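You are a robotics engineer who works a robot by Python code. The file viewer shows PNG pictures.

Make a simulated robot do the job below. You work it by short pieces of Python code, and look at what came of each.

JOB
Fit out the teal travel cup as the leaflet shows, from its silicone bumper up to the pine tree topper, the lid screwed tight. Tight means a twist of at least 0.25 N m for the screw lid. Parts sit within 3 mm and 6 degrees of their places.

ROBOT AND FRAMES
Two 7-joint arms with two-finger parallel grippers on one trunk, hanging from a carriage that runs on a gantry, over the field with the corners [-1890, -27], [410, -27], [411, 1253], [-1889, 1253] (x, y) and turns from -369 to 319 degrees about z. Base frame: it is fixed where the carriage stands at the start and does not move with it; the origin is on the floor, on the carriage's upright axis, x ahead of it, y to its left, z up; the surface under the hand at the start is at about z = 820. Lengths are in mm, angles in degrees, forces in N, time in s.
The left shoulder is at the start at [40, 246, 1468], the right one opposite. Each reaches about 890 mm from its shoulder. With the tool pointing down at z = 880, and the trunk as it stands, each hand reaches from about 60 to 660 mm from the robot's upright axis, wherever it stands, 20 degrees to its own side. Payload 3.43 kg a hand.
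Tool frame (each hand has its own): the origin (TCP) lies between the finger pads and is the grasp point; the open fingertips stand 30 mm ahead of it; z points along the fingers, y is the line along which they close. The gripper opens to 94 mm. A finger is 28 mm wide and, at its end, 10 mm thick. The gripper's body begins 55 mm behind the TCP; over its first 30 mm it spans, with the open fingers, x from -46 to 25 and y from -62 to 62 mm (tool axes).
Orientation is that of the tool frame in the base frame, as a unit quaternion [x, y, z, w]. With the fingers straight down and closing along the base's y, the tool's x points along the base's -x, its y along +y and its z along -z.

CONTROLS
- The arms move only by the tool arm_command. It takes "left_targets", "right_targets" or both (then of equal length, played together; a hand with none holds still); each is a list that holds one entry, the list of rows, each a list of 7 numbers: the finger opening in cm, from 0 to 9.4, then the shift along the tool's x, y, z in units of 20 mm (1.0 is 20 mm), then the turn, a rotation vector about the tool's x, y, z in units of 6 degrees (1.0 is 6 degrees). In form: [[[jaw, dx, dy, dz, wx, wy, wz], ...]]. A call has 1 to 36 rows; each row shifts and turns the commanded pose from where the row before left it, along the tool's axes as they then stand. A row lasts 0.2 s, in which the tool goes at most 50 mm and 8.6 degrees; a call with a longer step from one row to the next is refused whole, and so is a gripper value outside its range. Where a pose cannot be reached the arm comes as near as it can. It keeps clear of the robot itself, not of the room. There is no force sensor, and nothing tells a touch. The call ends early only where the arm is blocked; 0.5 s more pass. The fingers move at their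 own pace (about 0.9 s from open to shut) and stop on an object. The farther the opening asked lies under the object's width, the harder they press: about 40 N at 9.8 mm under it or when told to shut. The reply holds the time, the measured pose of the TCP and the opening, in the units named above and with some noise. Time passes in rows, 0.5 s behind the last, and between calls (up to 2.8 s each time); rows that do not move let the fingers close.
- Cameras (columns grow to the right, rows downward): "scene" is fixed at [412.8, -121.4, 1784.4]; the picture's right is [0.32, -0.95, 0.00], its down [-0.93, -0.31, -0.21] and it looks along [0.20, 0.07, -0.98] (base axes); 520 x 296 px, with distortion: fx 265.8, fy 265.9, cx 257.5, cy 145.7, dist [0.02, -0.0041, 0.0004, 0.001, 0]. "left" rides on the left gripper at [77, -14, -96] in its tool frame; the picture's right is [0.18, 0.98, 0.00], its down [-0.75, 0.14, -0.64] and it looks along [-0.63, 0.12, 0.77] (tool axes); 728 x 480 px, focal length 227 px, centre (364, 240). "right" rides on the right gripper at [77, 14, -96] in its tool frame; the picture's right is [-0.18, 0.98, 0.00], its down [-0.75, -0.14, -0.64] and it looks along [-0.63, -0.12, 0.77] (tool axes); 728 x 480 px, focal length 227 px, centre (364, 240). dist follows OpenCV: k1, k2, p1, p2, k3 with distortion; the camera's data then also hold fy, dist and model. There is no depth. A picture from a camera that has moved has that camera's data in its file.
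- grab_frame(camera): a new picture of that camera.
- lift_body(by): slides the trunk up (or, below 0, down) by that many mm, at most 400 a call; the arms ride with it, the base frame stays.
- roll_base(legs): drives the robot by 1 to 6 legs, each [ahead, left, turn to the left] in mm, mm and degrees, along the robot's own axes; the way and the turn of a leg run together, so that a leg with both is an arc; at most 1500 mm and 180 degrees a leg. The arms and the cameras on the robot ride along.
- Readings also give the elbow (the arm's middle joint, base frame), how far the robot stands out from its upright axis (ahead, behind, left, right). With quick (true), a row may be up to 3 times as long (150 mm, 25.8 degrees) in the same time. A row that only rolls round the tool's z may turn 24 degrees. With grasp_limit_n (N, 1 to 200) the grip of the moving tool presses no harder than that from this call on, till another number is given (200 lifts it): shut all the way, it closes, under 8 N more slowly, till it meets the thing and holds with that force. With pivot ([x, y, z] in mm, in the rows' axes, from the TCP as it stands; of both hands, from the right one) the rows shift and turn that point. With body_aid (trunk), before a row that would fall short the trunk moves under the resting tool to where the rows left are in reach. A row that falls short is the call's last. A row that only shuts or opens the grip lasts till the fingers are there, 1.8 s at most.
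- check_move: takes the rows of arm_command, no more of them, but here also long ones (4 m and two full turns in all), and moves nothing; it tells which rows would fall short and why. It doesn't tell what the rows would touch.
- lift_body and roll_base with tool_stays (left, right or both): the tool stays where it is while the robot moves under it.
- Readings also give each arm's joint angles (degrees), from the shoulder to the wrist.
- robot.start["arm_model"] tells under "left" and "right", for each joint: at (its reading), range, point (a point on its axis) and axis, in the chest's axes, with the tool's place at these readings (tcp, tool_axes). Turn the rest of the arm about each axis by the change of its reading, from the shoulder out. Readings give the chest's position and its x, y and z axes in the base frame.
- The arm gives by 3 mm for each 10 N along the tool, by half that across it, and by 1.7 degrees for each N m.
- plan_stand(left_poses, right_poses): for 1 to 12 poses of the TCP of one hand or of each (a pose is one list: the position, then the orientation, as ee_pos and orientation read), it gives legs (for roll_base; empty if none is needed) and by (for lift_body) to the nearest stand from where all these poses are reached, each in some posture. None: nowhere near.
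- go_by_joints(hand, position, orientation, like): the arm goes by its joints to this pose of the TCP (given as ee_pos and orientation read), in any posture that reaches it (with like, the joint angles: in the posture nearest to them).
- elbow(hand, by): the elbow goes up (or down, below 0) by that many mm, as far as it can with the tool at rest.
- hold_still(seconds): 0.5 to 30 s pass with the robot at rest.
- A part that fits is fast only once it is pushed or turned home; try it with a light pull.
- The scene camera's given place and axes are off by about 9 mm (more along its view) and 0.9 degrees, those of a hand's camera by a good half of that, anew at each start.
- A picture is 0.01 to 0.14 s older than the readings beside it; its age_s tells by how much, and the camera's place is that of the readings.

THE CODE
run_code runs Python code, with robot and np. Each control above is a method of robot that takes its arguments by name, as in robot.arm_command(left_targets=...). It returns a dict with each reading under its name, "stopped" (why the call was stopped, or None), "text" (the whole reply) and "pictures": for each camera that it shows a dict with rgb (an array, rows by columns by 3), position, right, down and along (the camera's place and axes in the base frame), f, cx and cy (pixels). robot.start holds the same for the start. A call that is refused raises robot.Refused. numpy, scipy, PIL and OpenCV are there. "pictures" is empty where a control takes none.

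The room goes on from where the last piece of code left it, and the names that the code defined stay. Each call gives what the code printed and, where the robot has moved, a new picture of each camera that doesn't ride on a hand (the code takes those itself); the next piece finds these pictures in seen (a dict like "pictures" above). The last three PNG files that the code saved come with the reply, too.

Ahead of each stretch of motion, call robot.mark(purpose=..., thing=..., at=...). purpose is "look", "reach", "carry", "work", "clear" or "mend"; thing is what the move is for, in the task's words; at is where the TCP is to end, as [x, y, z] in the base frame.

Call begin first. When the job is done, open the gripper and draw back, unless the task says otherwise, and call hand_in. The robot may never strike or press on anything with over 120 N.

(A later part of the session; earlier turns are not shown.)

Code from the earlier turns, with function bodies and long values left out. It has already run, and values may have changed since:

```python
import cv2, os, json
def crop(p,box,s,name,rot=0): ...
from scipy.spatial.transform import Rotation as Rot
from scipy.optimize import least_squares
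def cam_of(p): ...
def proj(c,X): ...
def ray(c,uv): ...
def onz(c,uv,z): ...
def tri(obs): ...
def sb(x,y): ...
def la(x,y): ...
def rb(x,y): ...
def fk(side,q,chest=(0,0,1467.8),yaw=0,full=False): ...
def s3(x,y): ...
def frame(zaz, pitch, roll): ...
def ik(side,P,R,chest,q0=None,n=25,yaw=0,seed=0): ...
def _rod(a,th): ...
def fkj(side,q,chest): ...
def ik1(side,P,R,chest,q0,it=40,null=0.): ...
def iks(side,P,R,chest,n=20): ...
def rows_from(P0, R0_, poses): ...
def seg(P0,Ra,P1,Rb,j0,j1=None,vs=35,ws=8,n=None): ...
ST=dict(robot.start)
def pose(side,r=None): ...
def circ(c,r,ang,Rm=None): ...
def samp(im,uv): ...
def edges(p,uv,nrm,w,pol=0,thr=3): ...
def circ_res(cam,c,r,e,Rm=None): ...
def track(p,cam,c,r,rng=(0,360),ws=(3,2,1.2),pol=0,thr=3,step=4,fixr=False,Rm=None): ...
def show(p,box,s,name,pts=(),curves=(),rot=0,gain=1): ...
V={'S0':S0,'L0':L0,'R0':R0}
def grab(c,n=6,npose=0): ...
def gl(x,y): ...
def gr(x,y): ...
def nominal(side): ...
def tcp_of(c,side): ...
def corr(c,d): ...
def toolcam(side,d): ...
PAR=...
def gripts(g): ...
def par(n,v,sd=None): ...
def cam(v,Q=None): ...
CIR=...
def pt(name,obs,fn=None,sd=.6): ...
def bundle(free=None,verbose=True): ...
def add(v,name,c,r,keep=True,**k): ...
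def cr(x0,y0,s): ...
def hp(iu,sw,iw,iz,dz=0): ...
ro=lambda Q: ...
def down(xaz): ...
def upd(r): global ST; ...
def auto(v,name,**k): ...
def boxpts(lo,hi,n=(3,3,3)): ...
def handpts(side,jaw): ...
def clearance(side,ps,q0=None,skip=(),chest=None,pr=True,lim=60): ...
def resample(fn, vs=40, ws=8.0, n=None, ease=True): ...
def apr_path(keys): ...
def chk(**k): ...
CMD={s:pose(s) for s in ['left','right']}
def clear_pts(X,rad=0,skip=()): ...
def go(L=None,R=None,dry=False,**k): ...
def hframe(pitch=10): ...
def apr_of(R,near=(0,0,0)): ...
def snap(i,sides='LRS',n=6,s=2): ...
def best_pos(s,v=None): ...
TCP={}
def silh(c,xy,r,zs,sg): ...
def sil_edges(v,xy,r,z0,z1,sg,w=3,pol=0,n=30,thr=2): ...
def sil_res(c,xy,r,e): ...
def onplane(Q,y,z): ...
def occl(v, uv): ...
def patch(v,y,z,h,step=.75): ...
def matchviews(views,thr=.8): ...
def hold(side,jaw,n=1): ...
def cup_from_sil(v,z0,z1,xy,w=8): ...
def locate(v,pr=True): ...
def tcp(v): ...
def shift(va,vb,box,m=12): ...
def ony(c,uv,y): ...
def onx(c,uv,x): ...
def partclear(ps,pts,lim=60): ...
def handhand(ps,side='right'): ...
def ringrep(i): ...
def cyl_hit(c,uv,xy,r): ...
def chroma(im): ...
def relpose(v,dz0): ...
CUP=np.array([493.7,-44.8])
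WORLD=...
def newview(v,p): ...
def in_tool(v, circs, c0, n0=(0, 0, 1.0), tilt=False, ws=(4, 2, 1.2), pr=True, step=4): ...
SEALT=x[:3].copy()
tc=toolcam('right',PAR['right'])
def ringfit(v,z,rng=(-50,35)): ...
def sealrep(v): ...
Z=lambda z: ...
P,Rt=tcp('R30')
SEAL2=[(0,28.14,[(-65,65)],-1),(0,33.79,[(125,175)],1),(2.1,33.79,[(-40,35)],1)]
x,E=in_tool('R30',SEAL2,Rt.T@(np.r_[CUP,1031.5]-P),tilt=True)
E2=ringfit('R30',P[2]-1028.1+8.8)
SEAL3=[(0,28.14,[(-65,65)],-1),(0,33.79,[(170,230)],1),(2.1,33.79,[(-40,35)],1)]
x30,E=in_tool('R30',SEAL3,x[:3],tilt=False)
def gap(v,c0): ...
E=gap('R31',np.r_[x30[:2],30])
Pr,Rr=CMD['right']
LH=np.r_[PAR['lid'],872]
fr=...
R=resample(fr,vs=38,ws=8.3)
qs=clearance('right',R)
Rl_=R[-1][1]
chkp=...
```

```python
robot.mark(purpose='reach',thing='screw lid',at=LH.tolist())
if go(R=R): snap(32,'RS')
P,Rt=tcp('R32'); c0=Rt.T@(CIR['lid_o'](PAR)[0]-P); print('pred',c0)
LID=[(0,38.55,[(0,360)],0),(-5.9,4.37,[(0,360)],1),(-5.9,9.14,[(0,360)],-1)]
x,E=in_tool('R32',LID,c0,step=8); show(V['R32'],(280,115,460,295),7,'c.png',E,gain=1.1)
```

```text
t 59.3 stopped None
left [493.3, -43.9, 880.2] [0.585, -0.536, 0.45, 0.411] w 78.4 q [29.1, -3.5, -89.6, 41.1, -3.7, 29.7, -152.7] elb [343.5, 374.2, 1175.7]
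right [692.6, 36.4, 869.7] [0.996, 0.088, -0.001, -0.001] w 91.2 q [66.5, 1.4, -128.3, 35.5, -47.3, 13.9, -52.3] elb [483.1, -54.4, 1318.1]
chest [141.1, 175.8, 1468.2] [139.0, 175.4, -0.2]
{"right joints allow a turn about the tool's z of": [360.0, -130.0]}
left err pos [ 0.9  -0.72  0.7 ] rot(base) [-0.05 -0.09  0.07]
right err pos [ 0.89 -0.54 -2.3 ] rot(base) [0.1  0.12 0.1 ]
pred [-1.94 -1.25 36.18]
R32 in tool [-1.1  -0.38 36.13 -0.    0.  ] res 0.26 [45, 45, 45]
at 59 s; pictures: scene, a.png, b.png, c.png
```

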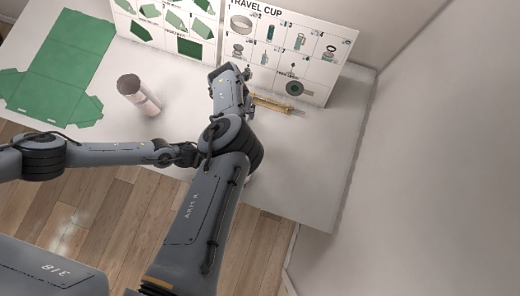

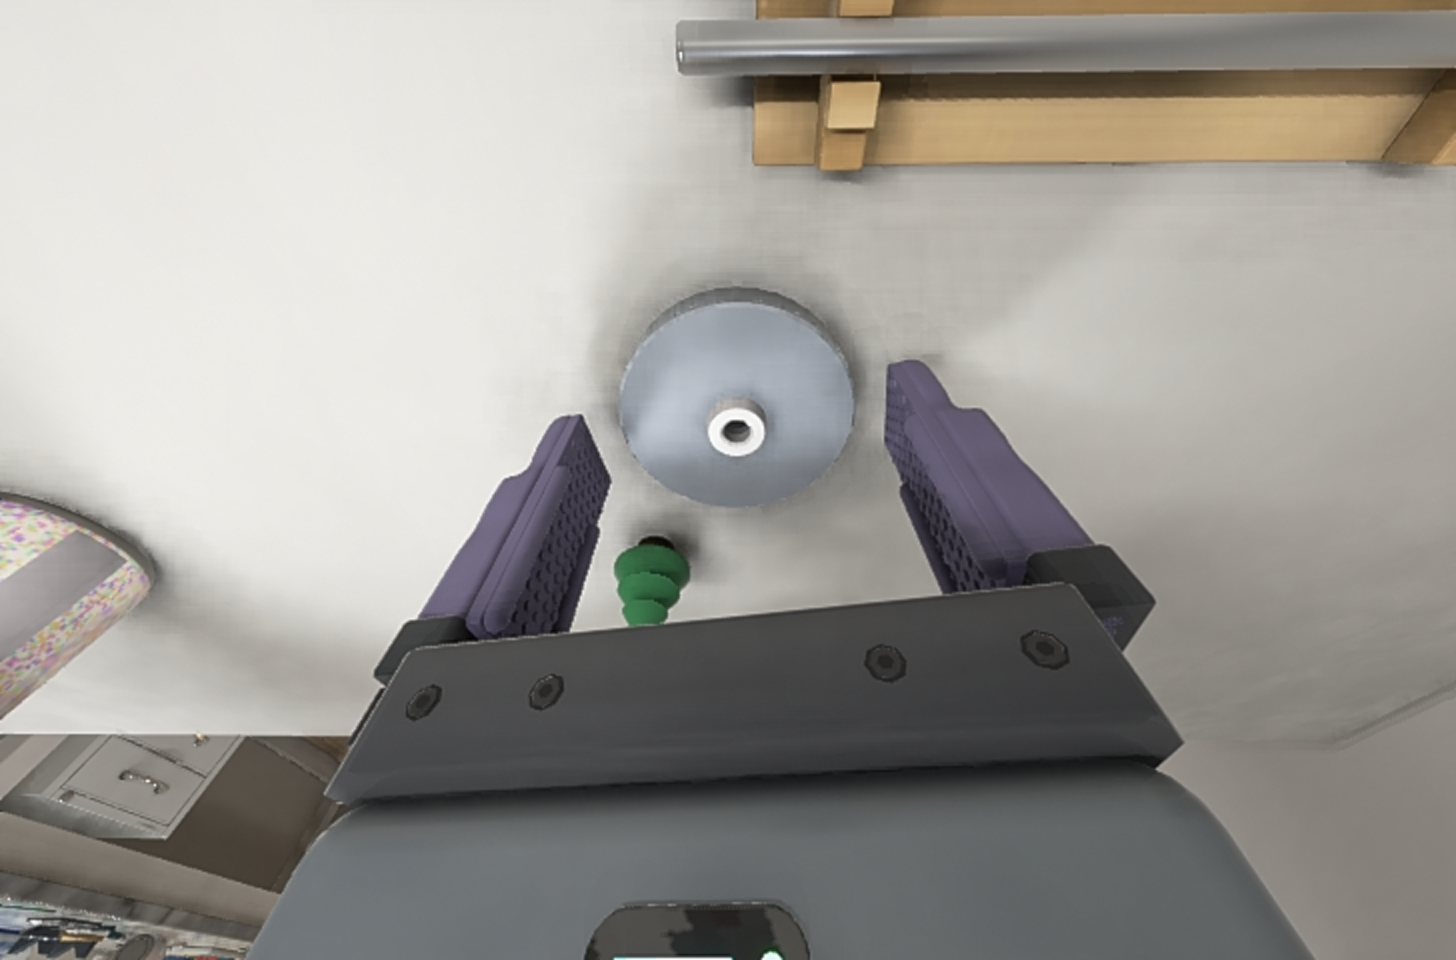

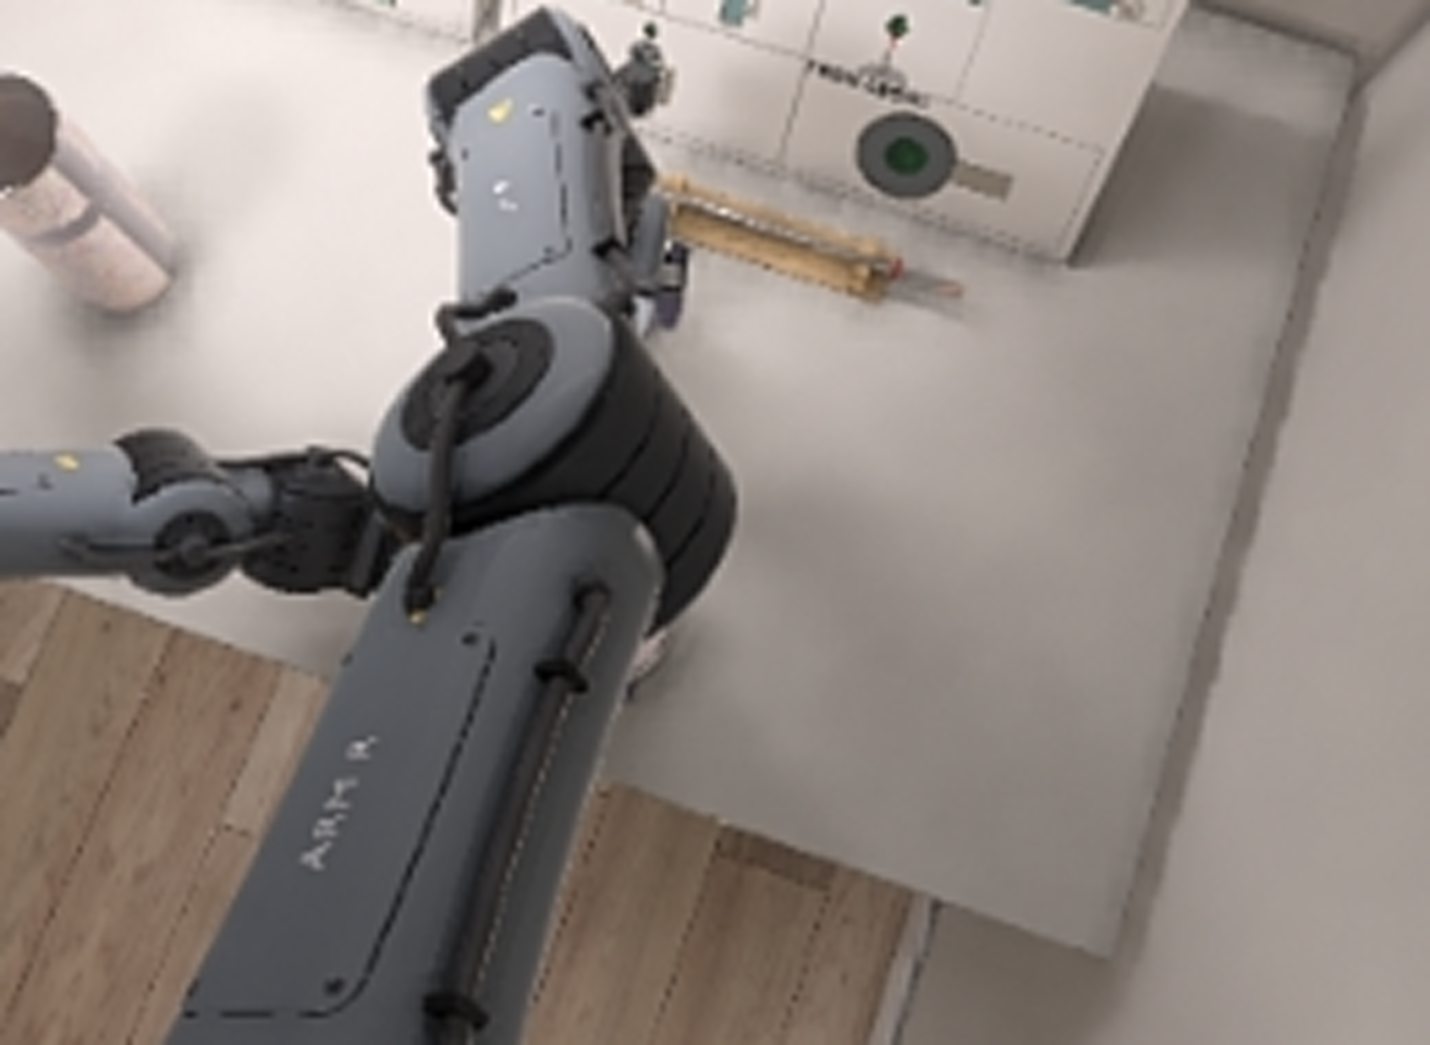

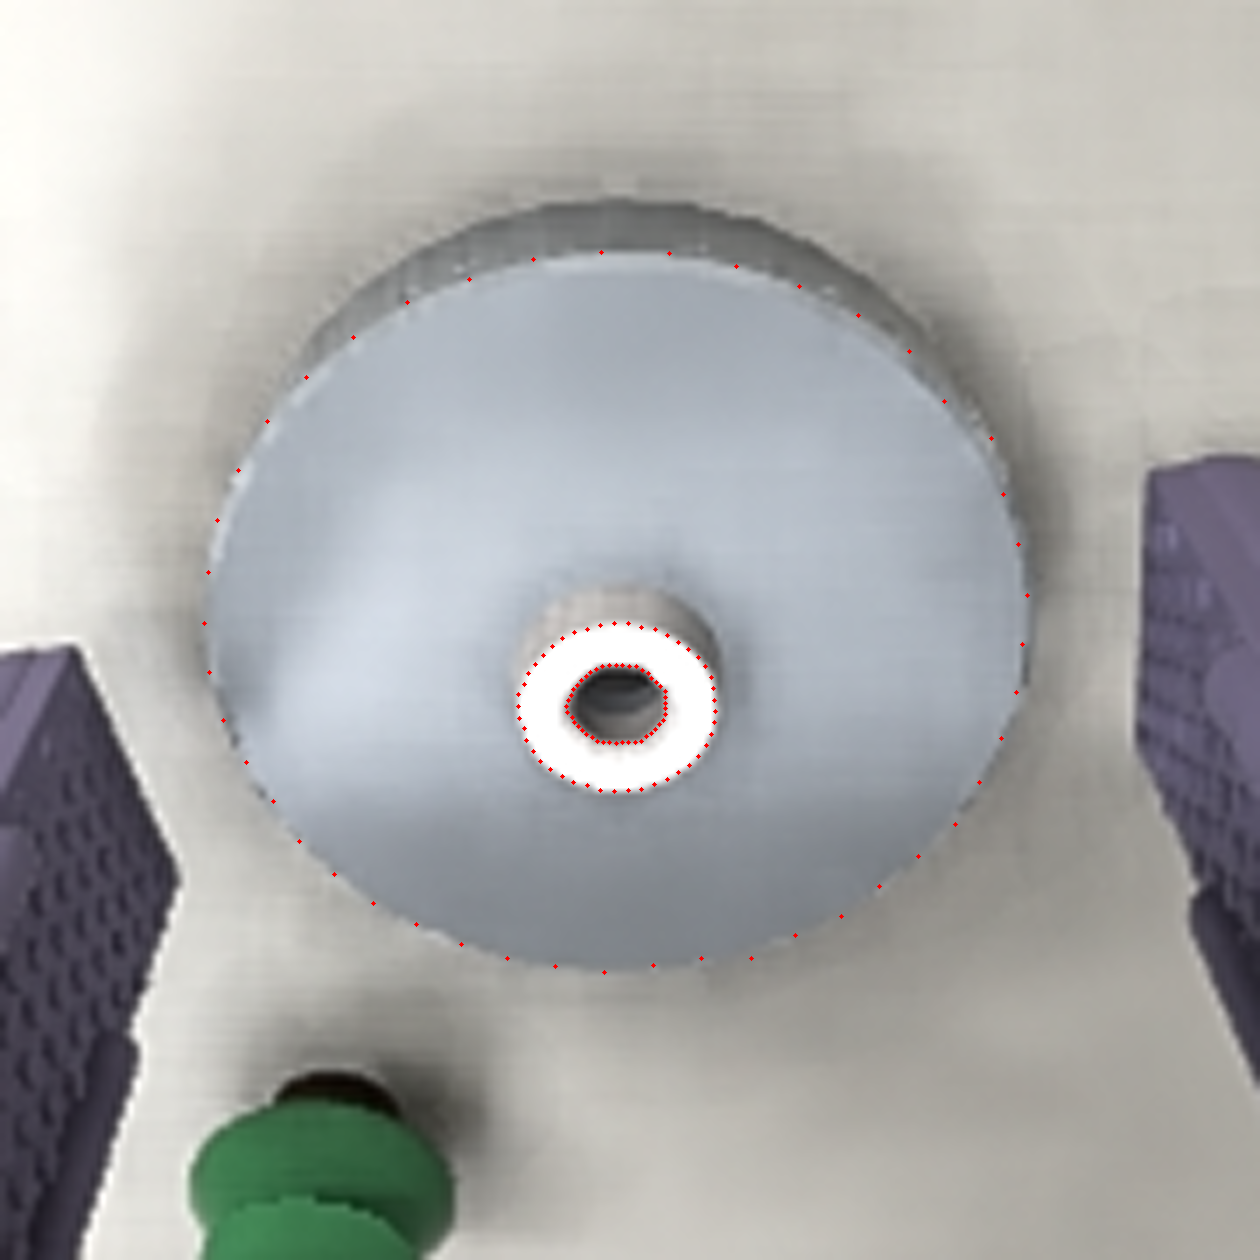

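```python
Pr,Rr=CMD['right']; Pg=Pr+Rr[:,0]*-.5; Pg[2]=855.2
robot.mark(purpose='reach',thing='screw lid',at=Pg.tolist())
if go(R=seg(Pr,Rr,Pg,Rr,92,87,n=2)): snap(33,'R')
x,E=in_tool('R33',LID,(-.5,-.3,20.5),step=8); print(TCP['R33'][0]); os.remove('a.png')
```

```text
t 60.3 stopped None
left [493.3, -43.9, 880.2] [0.585, -0.536, 0.449, 0.411] w 78.4 q [29.1, -3.5, -89.6, 41.1, -3.7, 29.8, -152.7] elb [343.5, 374.2, 1175.7]
right [692.9, 37.4, 855.1] [0.996, 0.087, -0.001, -0.001] w 87.5 q [63.4, -1.6, -130.6, 28.4, -46.0, 17.0, -53.2] elb [474.3, -33.9, 1297.2]
chest [141.1, 175.8, 1468.2] [139.0, 175.4, -0.2]
{"right joints allow a turn about the tool's z of": [250.0, -130.0]}
left err pos [ 0.9  -0.72  0.7 ] rot(base) [ 0.01 -0.03  0.03]
right err pos [ 1.68  0.55 -0.1 ] rot(base) [ 0.1   0.12 -0.02]
R33 in tool [-0.45 -0.15 21.08  0.    0.  ] res 0.26 [45, 45, 45]
[692.58  35.83 854.85]
at 60 s; pictures: scene
```

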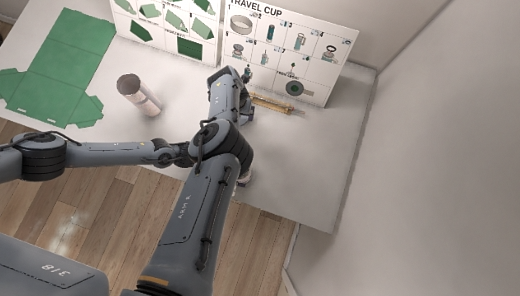

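```python
Pr,Rr=CMD['right']
go(R=hold('right',0,3),grasp_limit_n=14); snap(34,'R')
x,E=in_tool('R34',LID,x[:3],step=8,tilt=True); LIDT=x[:3].copy()
H=np.r_[494.0,-44.9,1077]
fr=apr_path([(0,*Pr,90,90,-280,0),(.1,690,36,885,90,90,-284,0),(.38,660,24,995,90,90,-320,0),(.62,600,-2,1078,90,90,-358,0),(.85,528,-32,1088,90,90,-395,0),(1,*H,90,90,-412,0)])
R=resample(fr,vs=34,ws=8.3); print(len(R)); qs=clearance('right',[(p,r,76) for p,r,j in R]); partclear(R,np.vstack([circ(LIDT,38.6,range(0,360,20)),circ(LIDT+[0,0,14.7],38.6,range(0,360,20))]))
print(np.round(qs[-1][0]),qs[-1][2])
robot.mark(purpose='carry',thing='screw lid',at=H.tolist())
if 72<ST['right_gripper_width']<80 and go(R=R):
    snap(35,'RL'); x,E=in_tool('R35',LID,LIDT,step=8,tilt=True); show(V['R35'],(280,95,460,295),7,'c.png',E,gain=1.1)
```

```text
t 62.1 stopped None
left [493.3, -43.9, 880.2] [0.585, -0.536, 0.449, 0.411] w 78.4 q [29.1, -3.5, -89.6, 41.1, -3.7, 29.7, -152.7] elb [344.7, 371.5, 1176.1]
right [692.7, 36.3, 854.4] [0.996, 0.088, 0.0, -0.001] w 77.0 q [63.3, -1.7, -130.7, 28.2, -45.9, 17.0, -53.3] elb [474.3, -33.9, 1297.2]
chest [141.1, 175.8, 1468.2] [139.0, 175.4, -0.2]
{"right joints allow a turn about the tool's z of": [250.0, -130.0]}
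left err pos [ 0.9  -0.72  0.7 ] rot(base) [ 0.01 -0.03  0.03]
right err pos [ 1.48 -0.55 -0.8 ] rot(base) [0.11 0.01 0.1 ]
R34 in tool [-0.12 -0.14 20.08 -0.18  0.24] res 0.25 [45, 45, 45]
18
right hand-lid 2@0; hand-neck 18@17; hand-table 23@0; hand-cup 28@17; hand-stub 30@17; hand-tree 31@1; hand-bar 48@17
part lid -1.8@0; neck 12.4@17; table 17.8@0; cup 23.2@17; stub 23.2@17; tree 29.5@1; bar 39.1@17
[  92.   47. -118.  123.  -66.  -13. -158.] [ 434.35 -297.45 1461.14]
t 66.1 stopped None
left [493.2, -43.8, 880.2] [0.585, -0.536, 0.449, 0.411] w 78.4 q [29.2, -3.3, -89.7, 41.6, -3.6, 29.5, -152.4] elb [345.1, 373.1, 1173.9]
right [494.2, -44.5, 1075.6] [0.326, 0.945, 0.0, 0.001] w 77.0 q [98.5, 43.4, -127.3, 123.6, -60.0, -11.6, -156.9] elb [443.5, -284.5, 1487.7]
chest [140.0, 178.1, 1468.6] [139.0, 175.4, -0.2]
{"right joints allow a turn about the tool's z of": [330.0, -20.0]}
left err pos [ 0.8  -0.62  0.7 ] rot(base) [ 0.01 -0.03  0.03]
right err pos [ 0.2  0.4 -1.4] rot(base) [-0.04 -0.11 -0.07]
R35 in tool [-0.33 -0.09 20.47  0.21  0.07] res 0.23 [45, 45, 45]
at 66 s; pictures: scene, a.png, b.png, c.png
```

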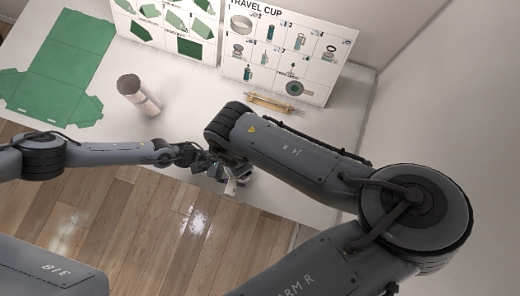

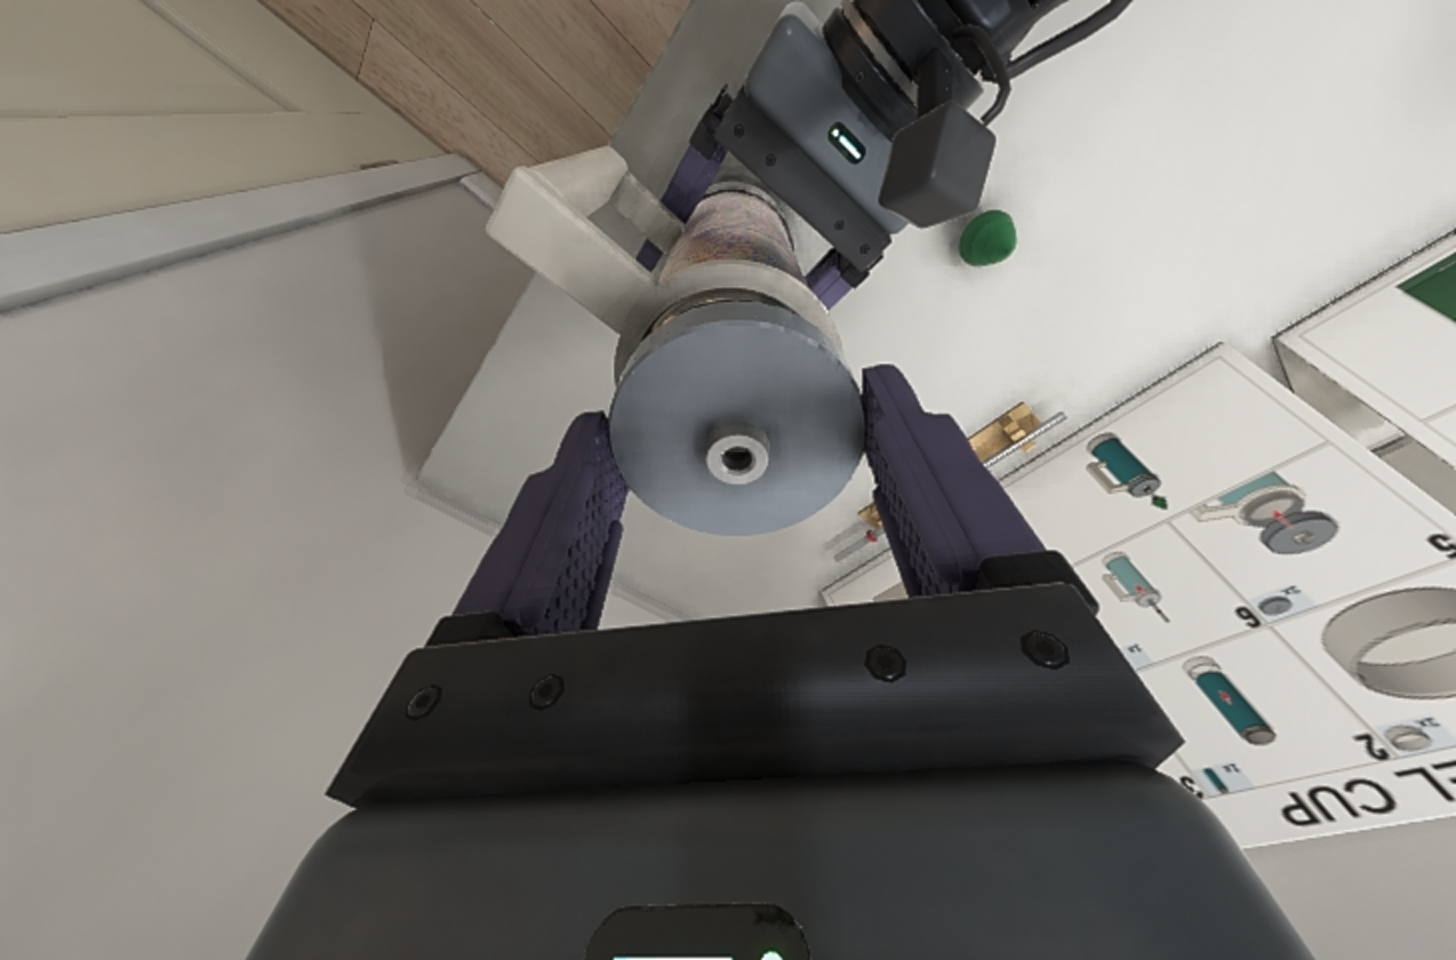

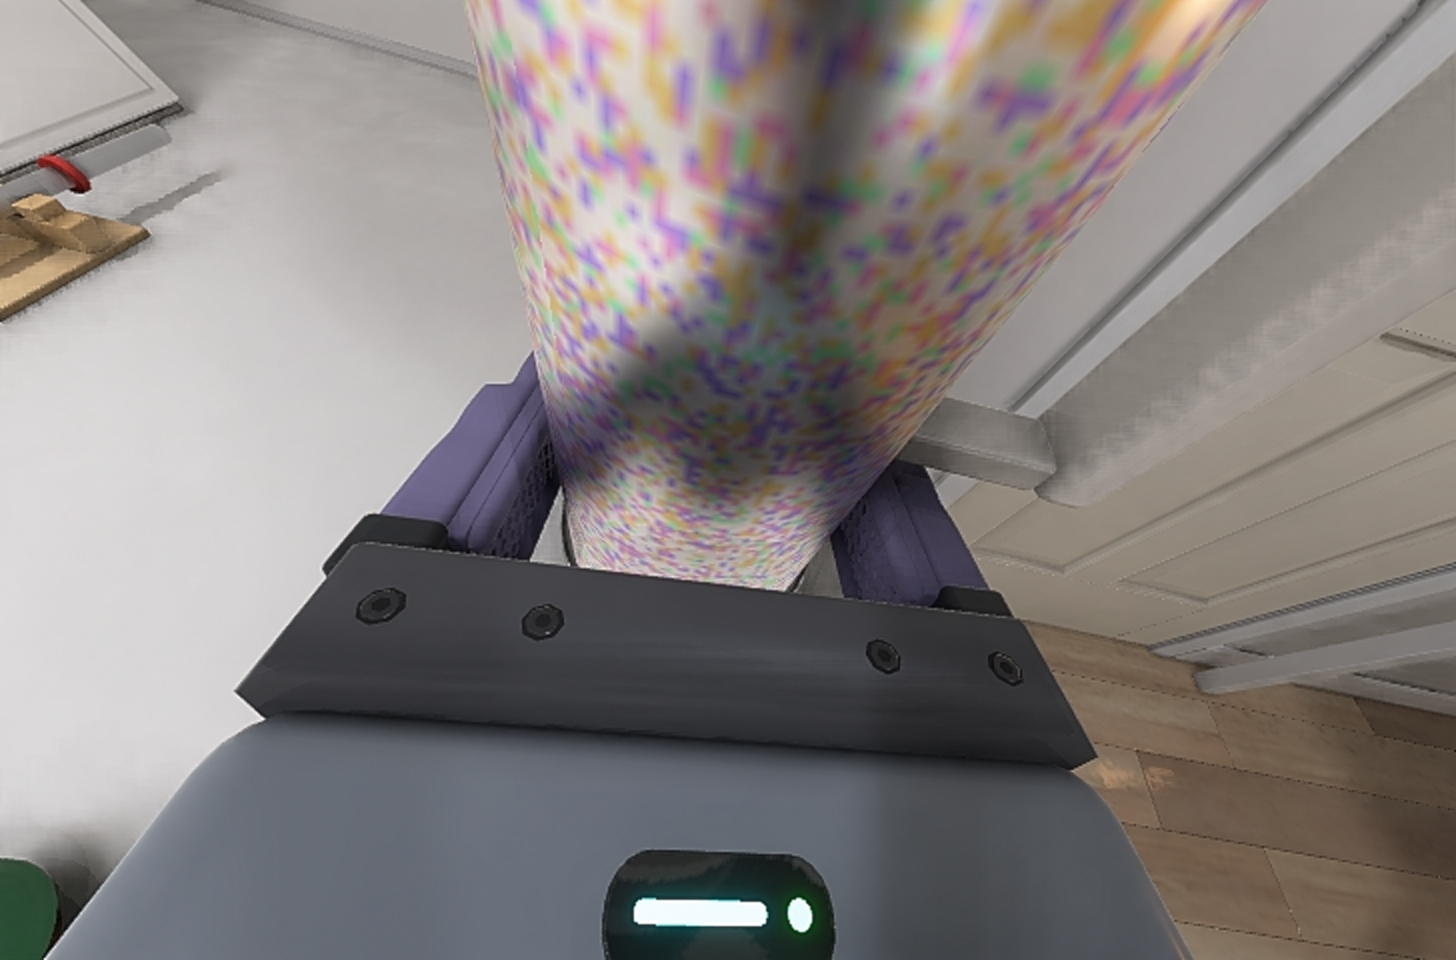

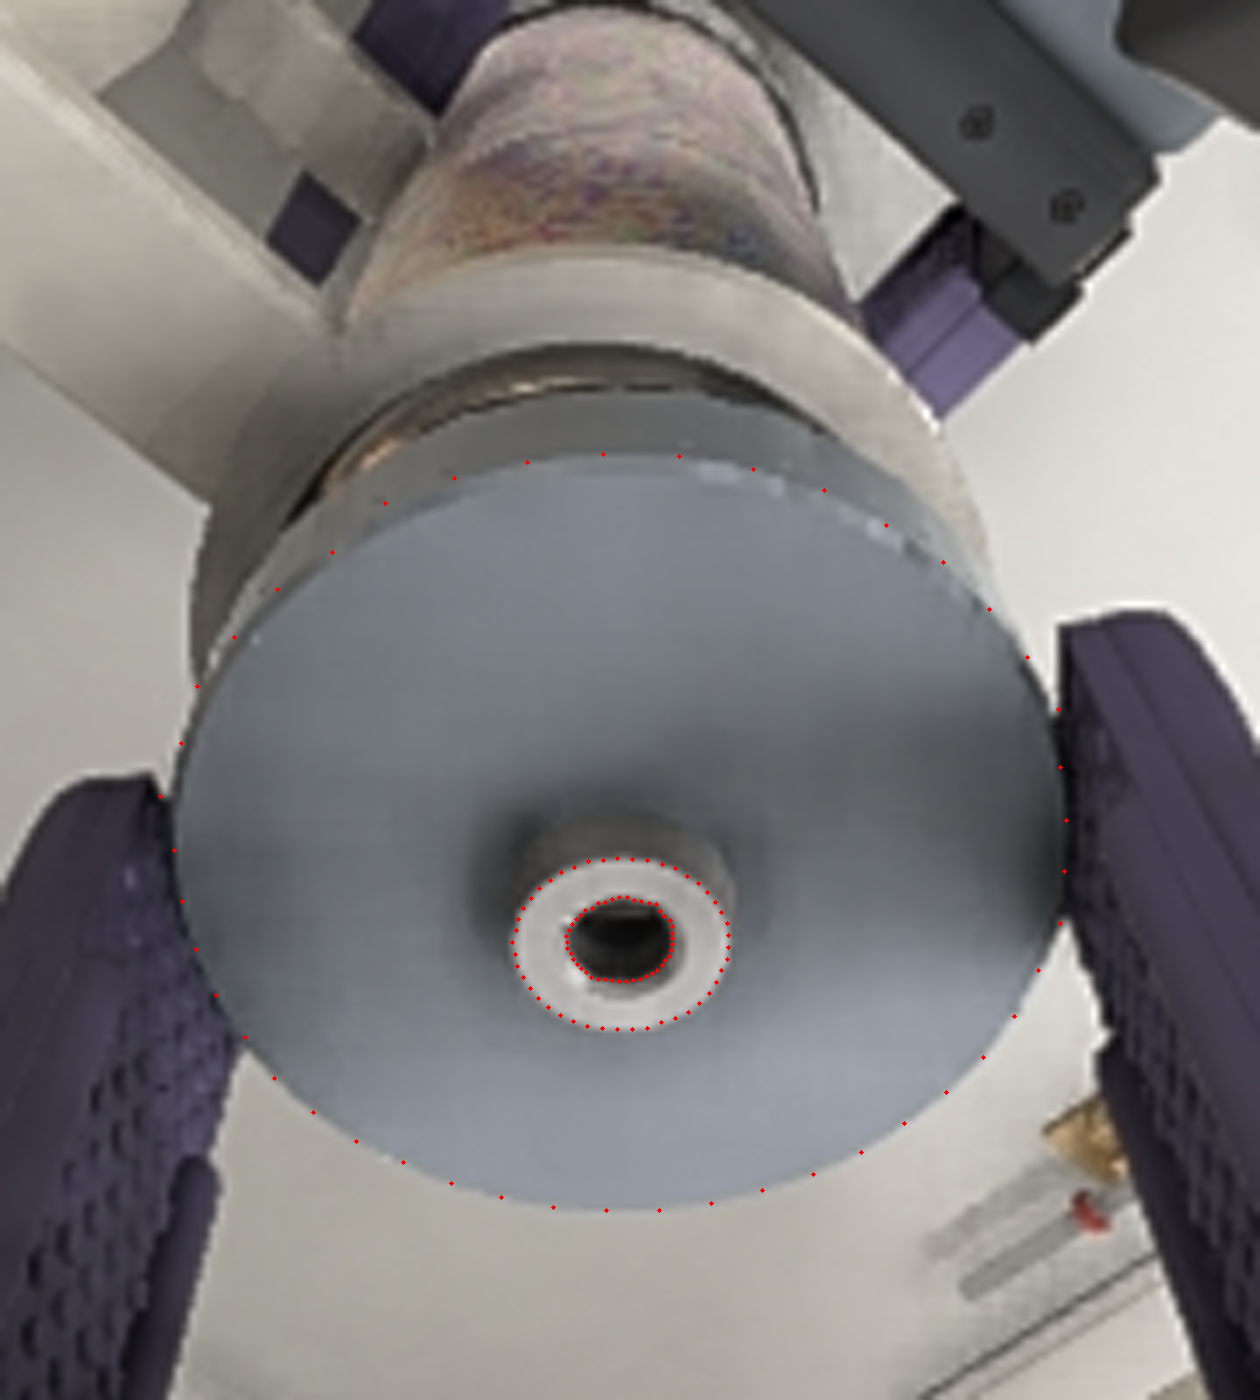

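```python
LIDT=x[:3].copy(); matchviews(['R35'],.93); locate('R35')
P,Rt=tcp('R35'); ct=Rt.T@(np.r_[494.0,-44.9,1019.3]-P); print('pred ring top in tool',ct,P)
E2=ringfit('R35',ct[2],(-45,30))
xo,E3=in_tool('R35',[(0,41.55,[(-95,-68),(55,72)],0),(5.6,41.55,[(-20,40)],0)],ct,ws=(2,1.2),step=3)
s=least_squares(lambda q:np.r_[circ_res(tc,[q[0],q[1],ct[2]],41.55,E3[0]),circ_res(tc,[q[0],q[1],ct[2]+5.6],41.55,E3[1])],[0,0.],loss='cauchy',f_scale=.3); print('outer',s.x,np.median(np.abs(s.fun)))
show(V['R35'],(295,115,445,215),9,'a.png',E2+E3)
```

```text
fin R35:0.99(-0.2,-0.2)
top 
s5 R35:0.99(-0.0,0.2)
s6 R35:0.99(-0.4,0.0)
t7 
ti 
s4 
s3 
s2 R35:0.98(-0.5,0.4)
s1 
n5 
locate R35 [ 0.47 -0.2  -0.08  0.02 -0.04 -0.26] rms 2.624672631398087
pred ring top in tool [ 0.4  -0.68 56.82] [ 494.55  -44.56 1076.12]
handle ring centre in tool [ 0.78 -2.59] at z 56.8 0.16038456889331015
R35 in tool [ 1.09 -2.2  56.39  0.   -0.  ] res 0.13 [12, 20]
outer [ 1.01 -2.27] 0.16514543492673023
at 66 s; pictures: a.png
```

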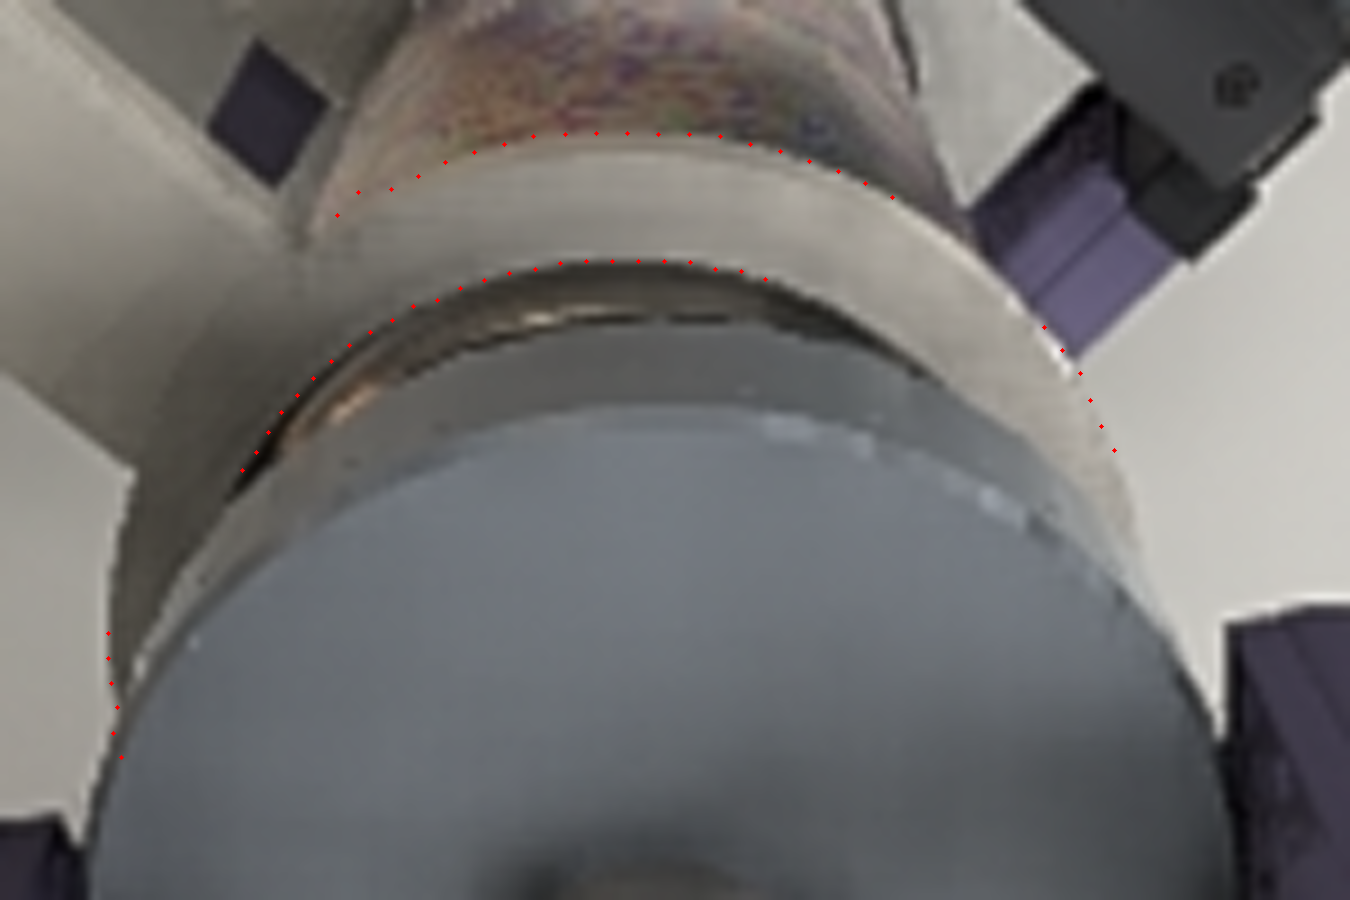

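```python
Pr,Rr=CMD['right']; Z=lambda z:np.r_[492.3,-45.7,z]
R=[(Z(1072),Rr,0),(Z(1068),Rr,0),(Z(1064),Rr,0),(Z(1060.5),Rr,0),(Z(1057),Rr,0)]
robot.mark(purpose='carry',thing='screw lid',at=Z(1057).tolist())
go(R=R); snap(36,'RL')
def lidrep(i):
    v=f'R{i}'; x,E=in_tool(v,LID,LIDT,step=8,tilt=True); P,Rt=tcp(v); print('TCP',P,'cmd',CMD['right'][0],'lid top',P+Rt@x[:3],'twist lag',np.degrees(Rot.from_matrix(CMD['right'][1].T@Rt).as_rotvec()))
    print('left cam: background',shift('L35',f'L{i}',(15,55,100,130),m=14),'cup',shift('L35',f'L{i}',(330,100,450,160)),'handle',shift('L35',f'L{i}',(480,205,560,250),m=14))
    show(V[v],(270,75,470,285),5.5,'a.png')
    if os.path.exists('b.png'): os.remove('b.png')
    return x
lidrep(36)
```

```text
t 67.4 stopped None
left [493.5, -43.7, 880.1] [0.585, -0.535, 0.449, 0.413] w 78.4 q [29.1, -3.3, -89.7, 41.4, -3.6, 29.8, -152.3] elb [344.8, 371.8, 1176.4]
right [492.8, -44.2, 1060.4] [0.327, 0.945, -0.002, 0.0] w 77.1 q [96.2, 42.7, -127.8, 122.0, -58.6, -13.1, -157.7] elb [447.9, -279.5, 1478.0]
chest [140.2, 177.9, 1468.9] [139.0, 175.4, -0.2]
{"right joints allow a turn about the tool's z of": [330.0, -20.0]}
left err pos [ 1.1  -0.52  0.6 ] rot(base) [-0.17  0.14 -0.01]
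right err pos [0.5 1.5 3.4] rot(base) [-0.22  0.07 -0.17]
R36 in tool [-0.02 -0.05 20.1   0.28  0.58] res 0.24 [45, 45, 45]
TCP [ 493.5   -43.96 1060.73] cmd [ 492.3  -45.7 1057. ] lid top [ 493.49  -44.06 1040.63] twist lag [ 0.08 -0.11  0.27]
left cam: background [-0.26 -0.99  0.98] cup [-0.14 -2.09  1.  ] handle [-0.65 -2.76  0.91]
at 67 s; pictures: scene, a.png
```

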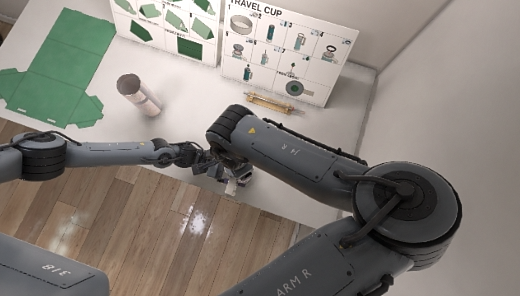

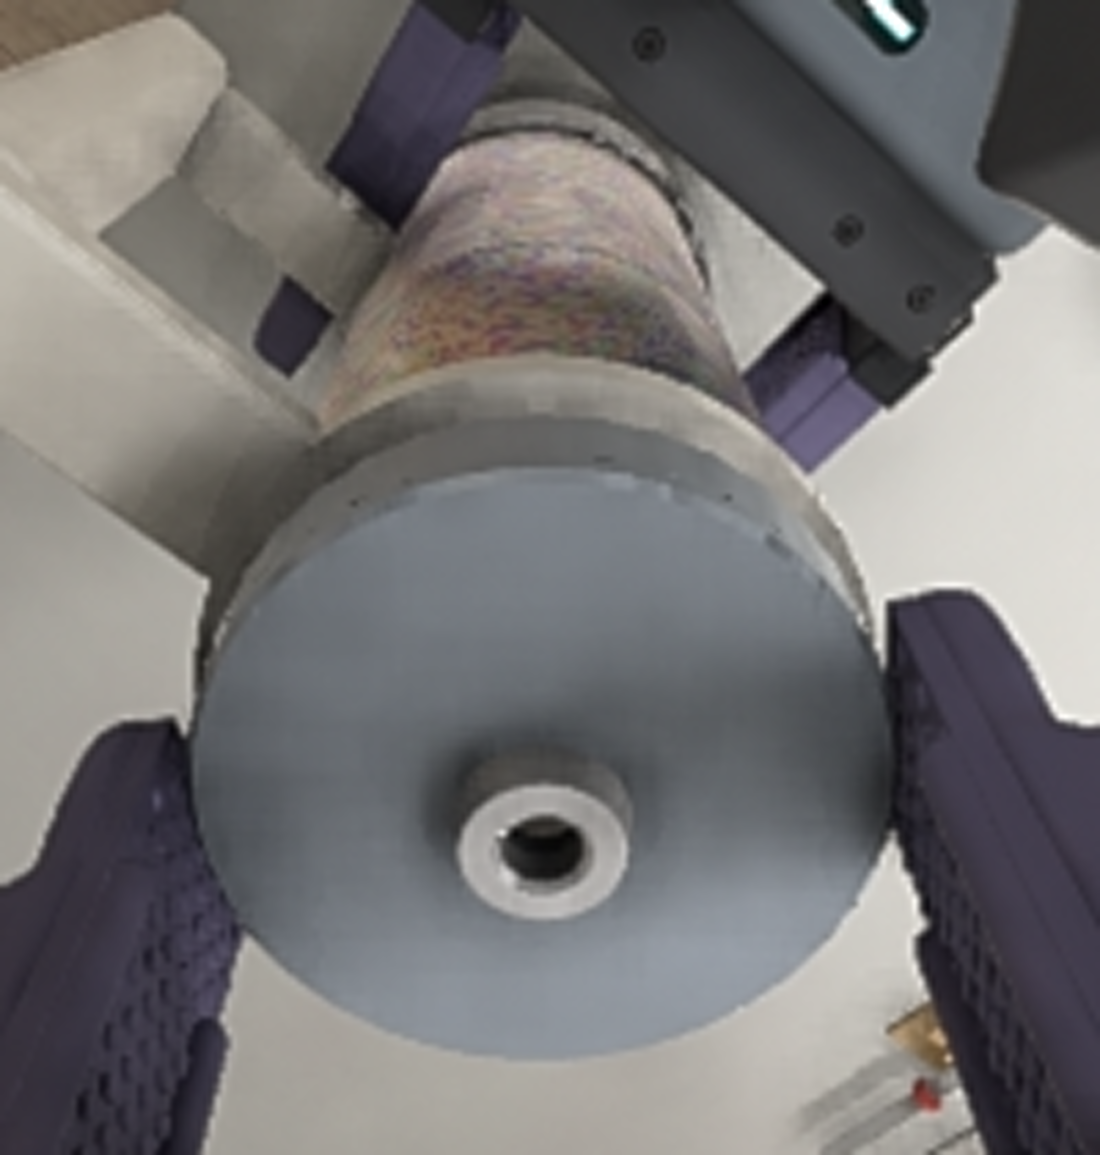

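```python
def roll_rows(deg,jaw=0,step=23.9):
    P,Rm=CMD['right']; n=int(np.ceil(abs(deg)/step))
    return [(P,Rm@Rot.from_euler('z',deg*k/n,degrees=True).as_matrix(),jaw) for k in range(1,n+1)]
_rf=rows_from
def rows_from(P0,R0_,poses):
    return [[0.0 if (i>0 and abs(v)<1e-7) else v for i,v in enumerate(r)] for r in _rf(P0,R0_,poses)]
robot.mark(purpose='work',thing='screw lid',at=CMD['right'][0].tolist())
go(R=roll_rows(115)); snap(37,'RL'); lidrep(37)
```

```text
t 68.9 stopped None
left [493.3, -44.0, 880.1] [0.584, -0.536, 0.451, 0.411] w 78.4 q [29.0, -3.5, -89.3, 41.1, -4.0, 29.8, -153.2] elb [345.8, 370.3, 1173.7]
right [493.6, -45.0, 1058.2] [0.972, 0.235, 0.001, 0.0] w 77.0 q [87.6, 46.9, -116.7, 121.1, -65.8, -15.8, -46.1] elb [432.6, -299.1, 1446.2]
chest [141.2, 176.7, 1468.8] [139.0, 175.4, -0.2]
{"right joints allow a turn about the tool's z of": [220.0, -130.0]}
left err pos [ 0.9  -0.82  0.6 ] rot(base) [-0.16 -0.21  0.06]
right err pos [1.3 0.7 1.2] rot(base) [ 0.03 -0.11  0.18]
R37 in tool [-2.1  -0.49 22.17  0.3  -0.26] res 0.25 [45, 45, 45]
TCP [ 494.13  -46.03 1058.79] cmd [ 492.3  -45.7 1057. ] lid top [ 492.09  -46.53 1036.62] twist lag [ 0.01  0.15 -0.24]
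left cam: background [0.98 1.27 0.96] cup [-0.06 -2.4   1.  ] handle [ 0.11 -2.21  0.93]
at 69 s; pictures: scene, a.png
```

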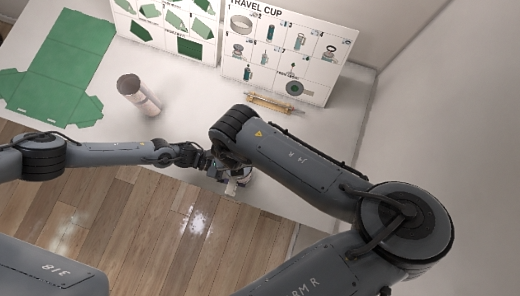

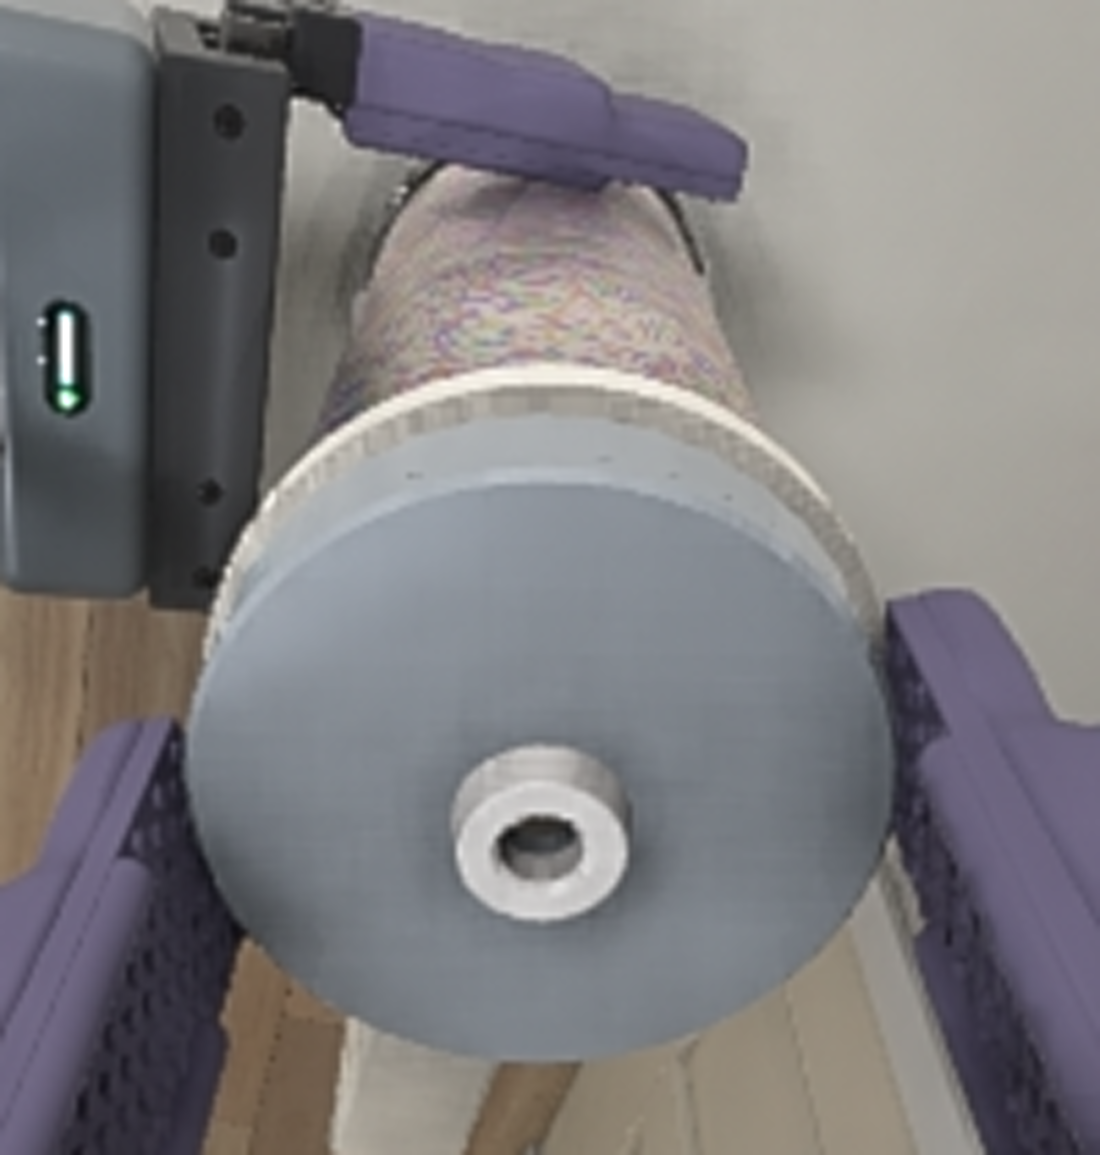

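```python
def lidrep(i):
    v=f'R{i}'; P,Rt=tcp(v); print('TCP',P,'cmd',CMD['right'][0],'twist lag',np.degrees(Rot.from_matrix(CMD['right'][1].T@Rt).as_rotvec()),'by ee',np.degrees(Rot.from_matrix(CMD['right'][1].T@pose('right')[1]).as_rotvec())[2],'grommet',shift('R36',v,(350,212,388,246)))
    print('left cam: background',shift('L35',f'L{i}',(15,55,100,130),m=14),shift('L35',f'L{i}',(560,250,700,330),m=14),'cup',shift('L35',f'L{i}',(330,100,450,160)),'handle',shift('L35',f'L{i}',(480,205,560,250),m=14))
    show(V[v],(270,75,470,285),5.5,'a.png')
    if os.path.exists('b.png'): os.remove('b.png')
lidrep(37)
def screw(deg,dz):
    P,Rm=CMD['right']; first=(P-[0,0,dz],Rm@Rot.from_euler('z',8,degrees=True).as_matrix(),0)
    n=int(np.ceil((deg-8)/23.9)); return [first]+[(first[0],first[1]@Rot.from_euler('z',(deg-8)*k/n,degrees=True).as_matrix(),0) for k in range(1,n+1)]
robot.mark(purpose='work',thing='screw lid',at=(CMD['right'][0]-[0,0,2]).tolist())
go(R=screw(103,2)); snap(38,'RL'); lidrep(38)
```

```text
TCP [ 494.13  -46.03 1058.79] cmd [ 492.3  -45.7 1057. ] twist lag [ 0.01  0.15 -0.24] by ee -0.18312081574801936 grommet [-1.22 -0.91  0.66]
left cam: background [0.98 1.27 0.96] [-0.25 -0.1   0.96] cup [-0.06 -2.4   1.  ] handle [ 0.11 -2.21  0.93]
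t 70.4 stopped None
left [493.4, -43.9, 880.1] [0.584, -0.536, 0.449, 0.411] w 78.4 q [29.0, -3.4, -89.3, 41.2, -4.1, 29.6, -153.1] elb [345.3, 371.8, 1176.1]
right [493.8, -46.2, 1058.2] [0.789, -0.615, 0.0, -0.002] w 77.0 q [80.5, 49.0, -107.9, 120.5, -70.9, -17.9, 55.1] elb [417.9, -304.6, 1419.6]
chest [141.1, 176.6, 1468.7] [139.0, 175.4, -0.2]
{"right joints allow a turn about the tool's z of": [120.0, -230.0]}
left err pos [ 1.   -0.72  0.6 ] rot(base) [-0.03 -0.08 -0.04]
right err pos [ 1.5 -0.5  3.2] rot(base) [ 0.18 -0.14  0.13]
TCP [ 493.2   -46.75 1057.43] cmd [ 492.3  -45.7 1055. ] twist lag [ 0.21  0.03 -0.2 ] by ee -0.12947332830295172 grommet [-1.    0.62  0.92]
left cam: background [0.31 0.25 0.97] [ 1.81 -0.92  0.95] cup [-0.24 -0.99  1.  ] handle [-0.04 -2.07  0.95]
at 70 s; pictures: scene, a.png
```

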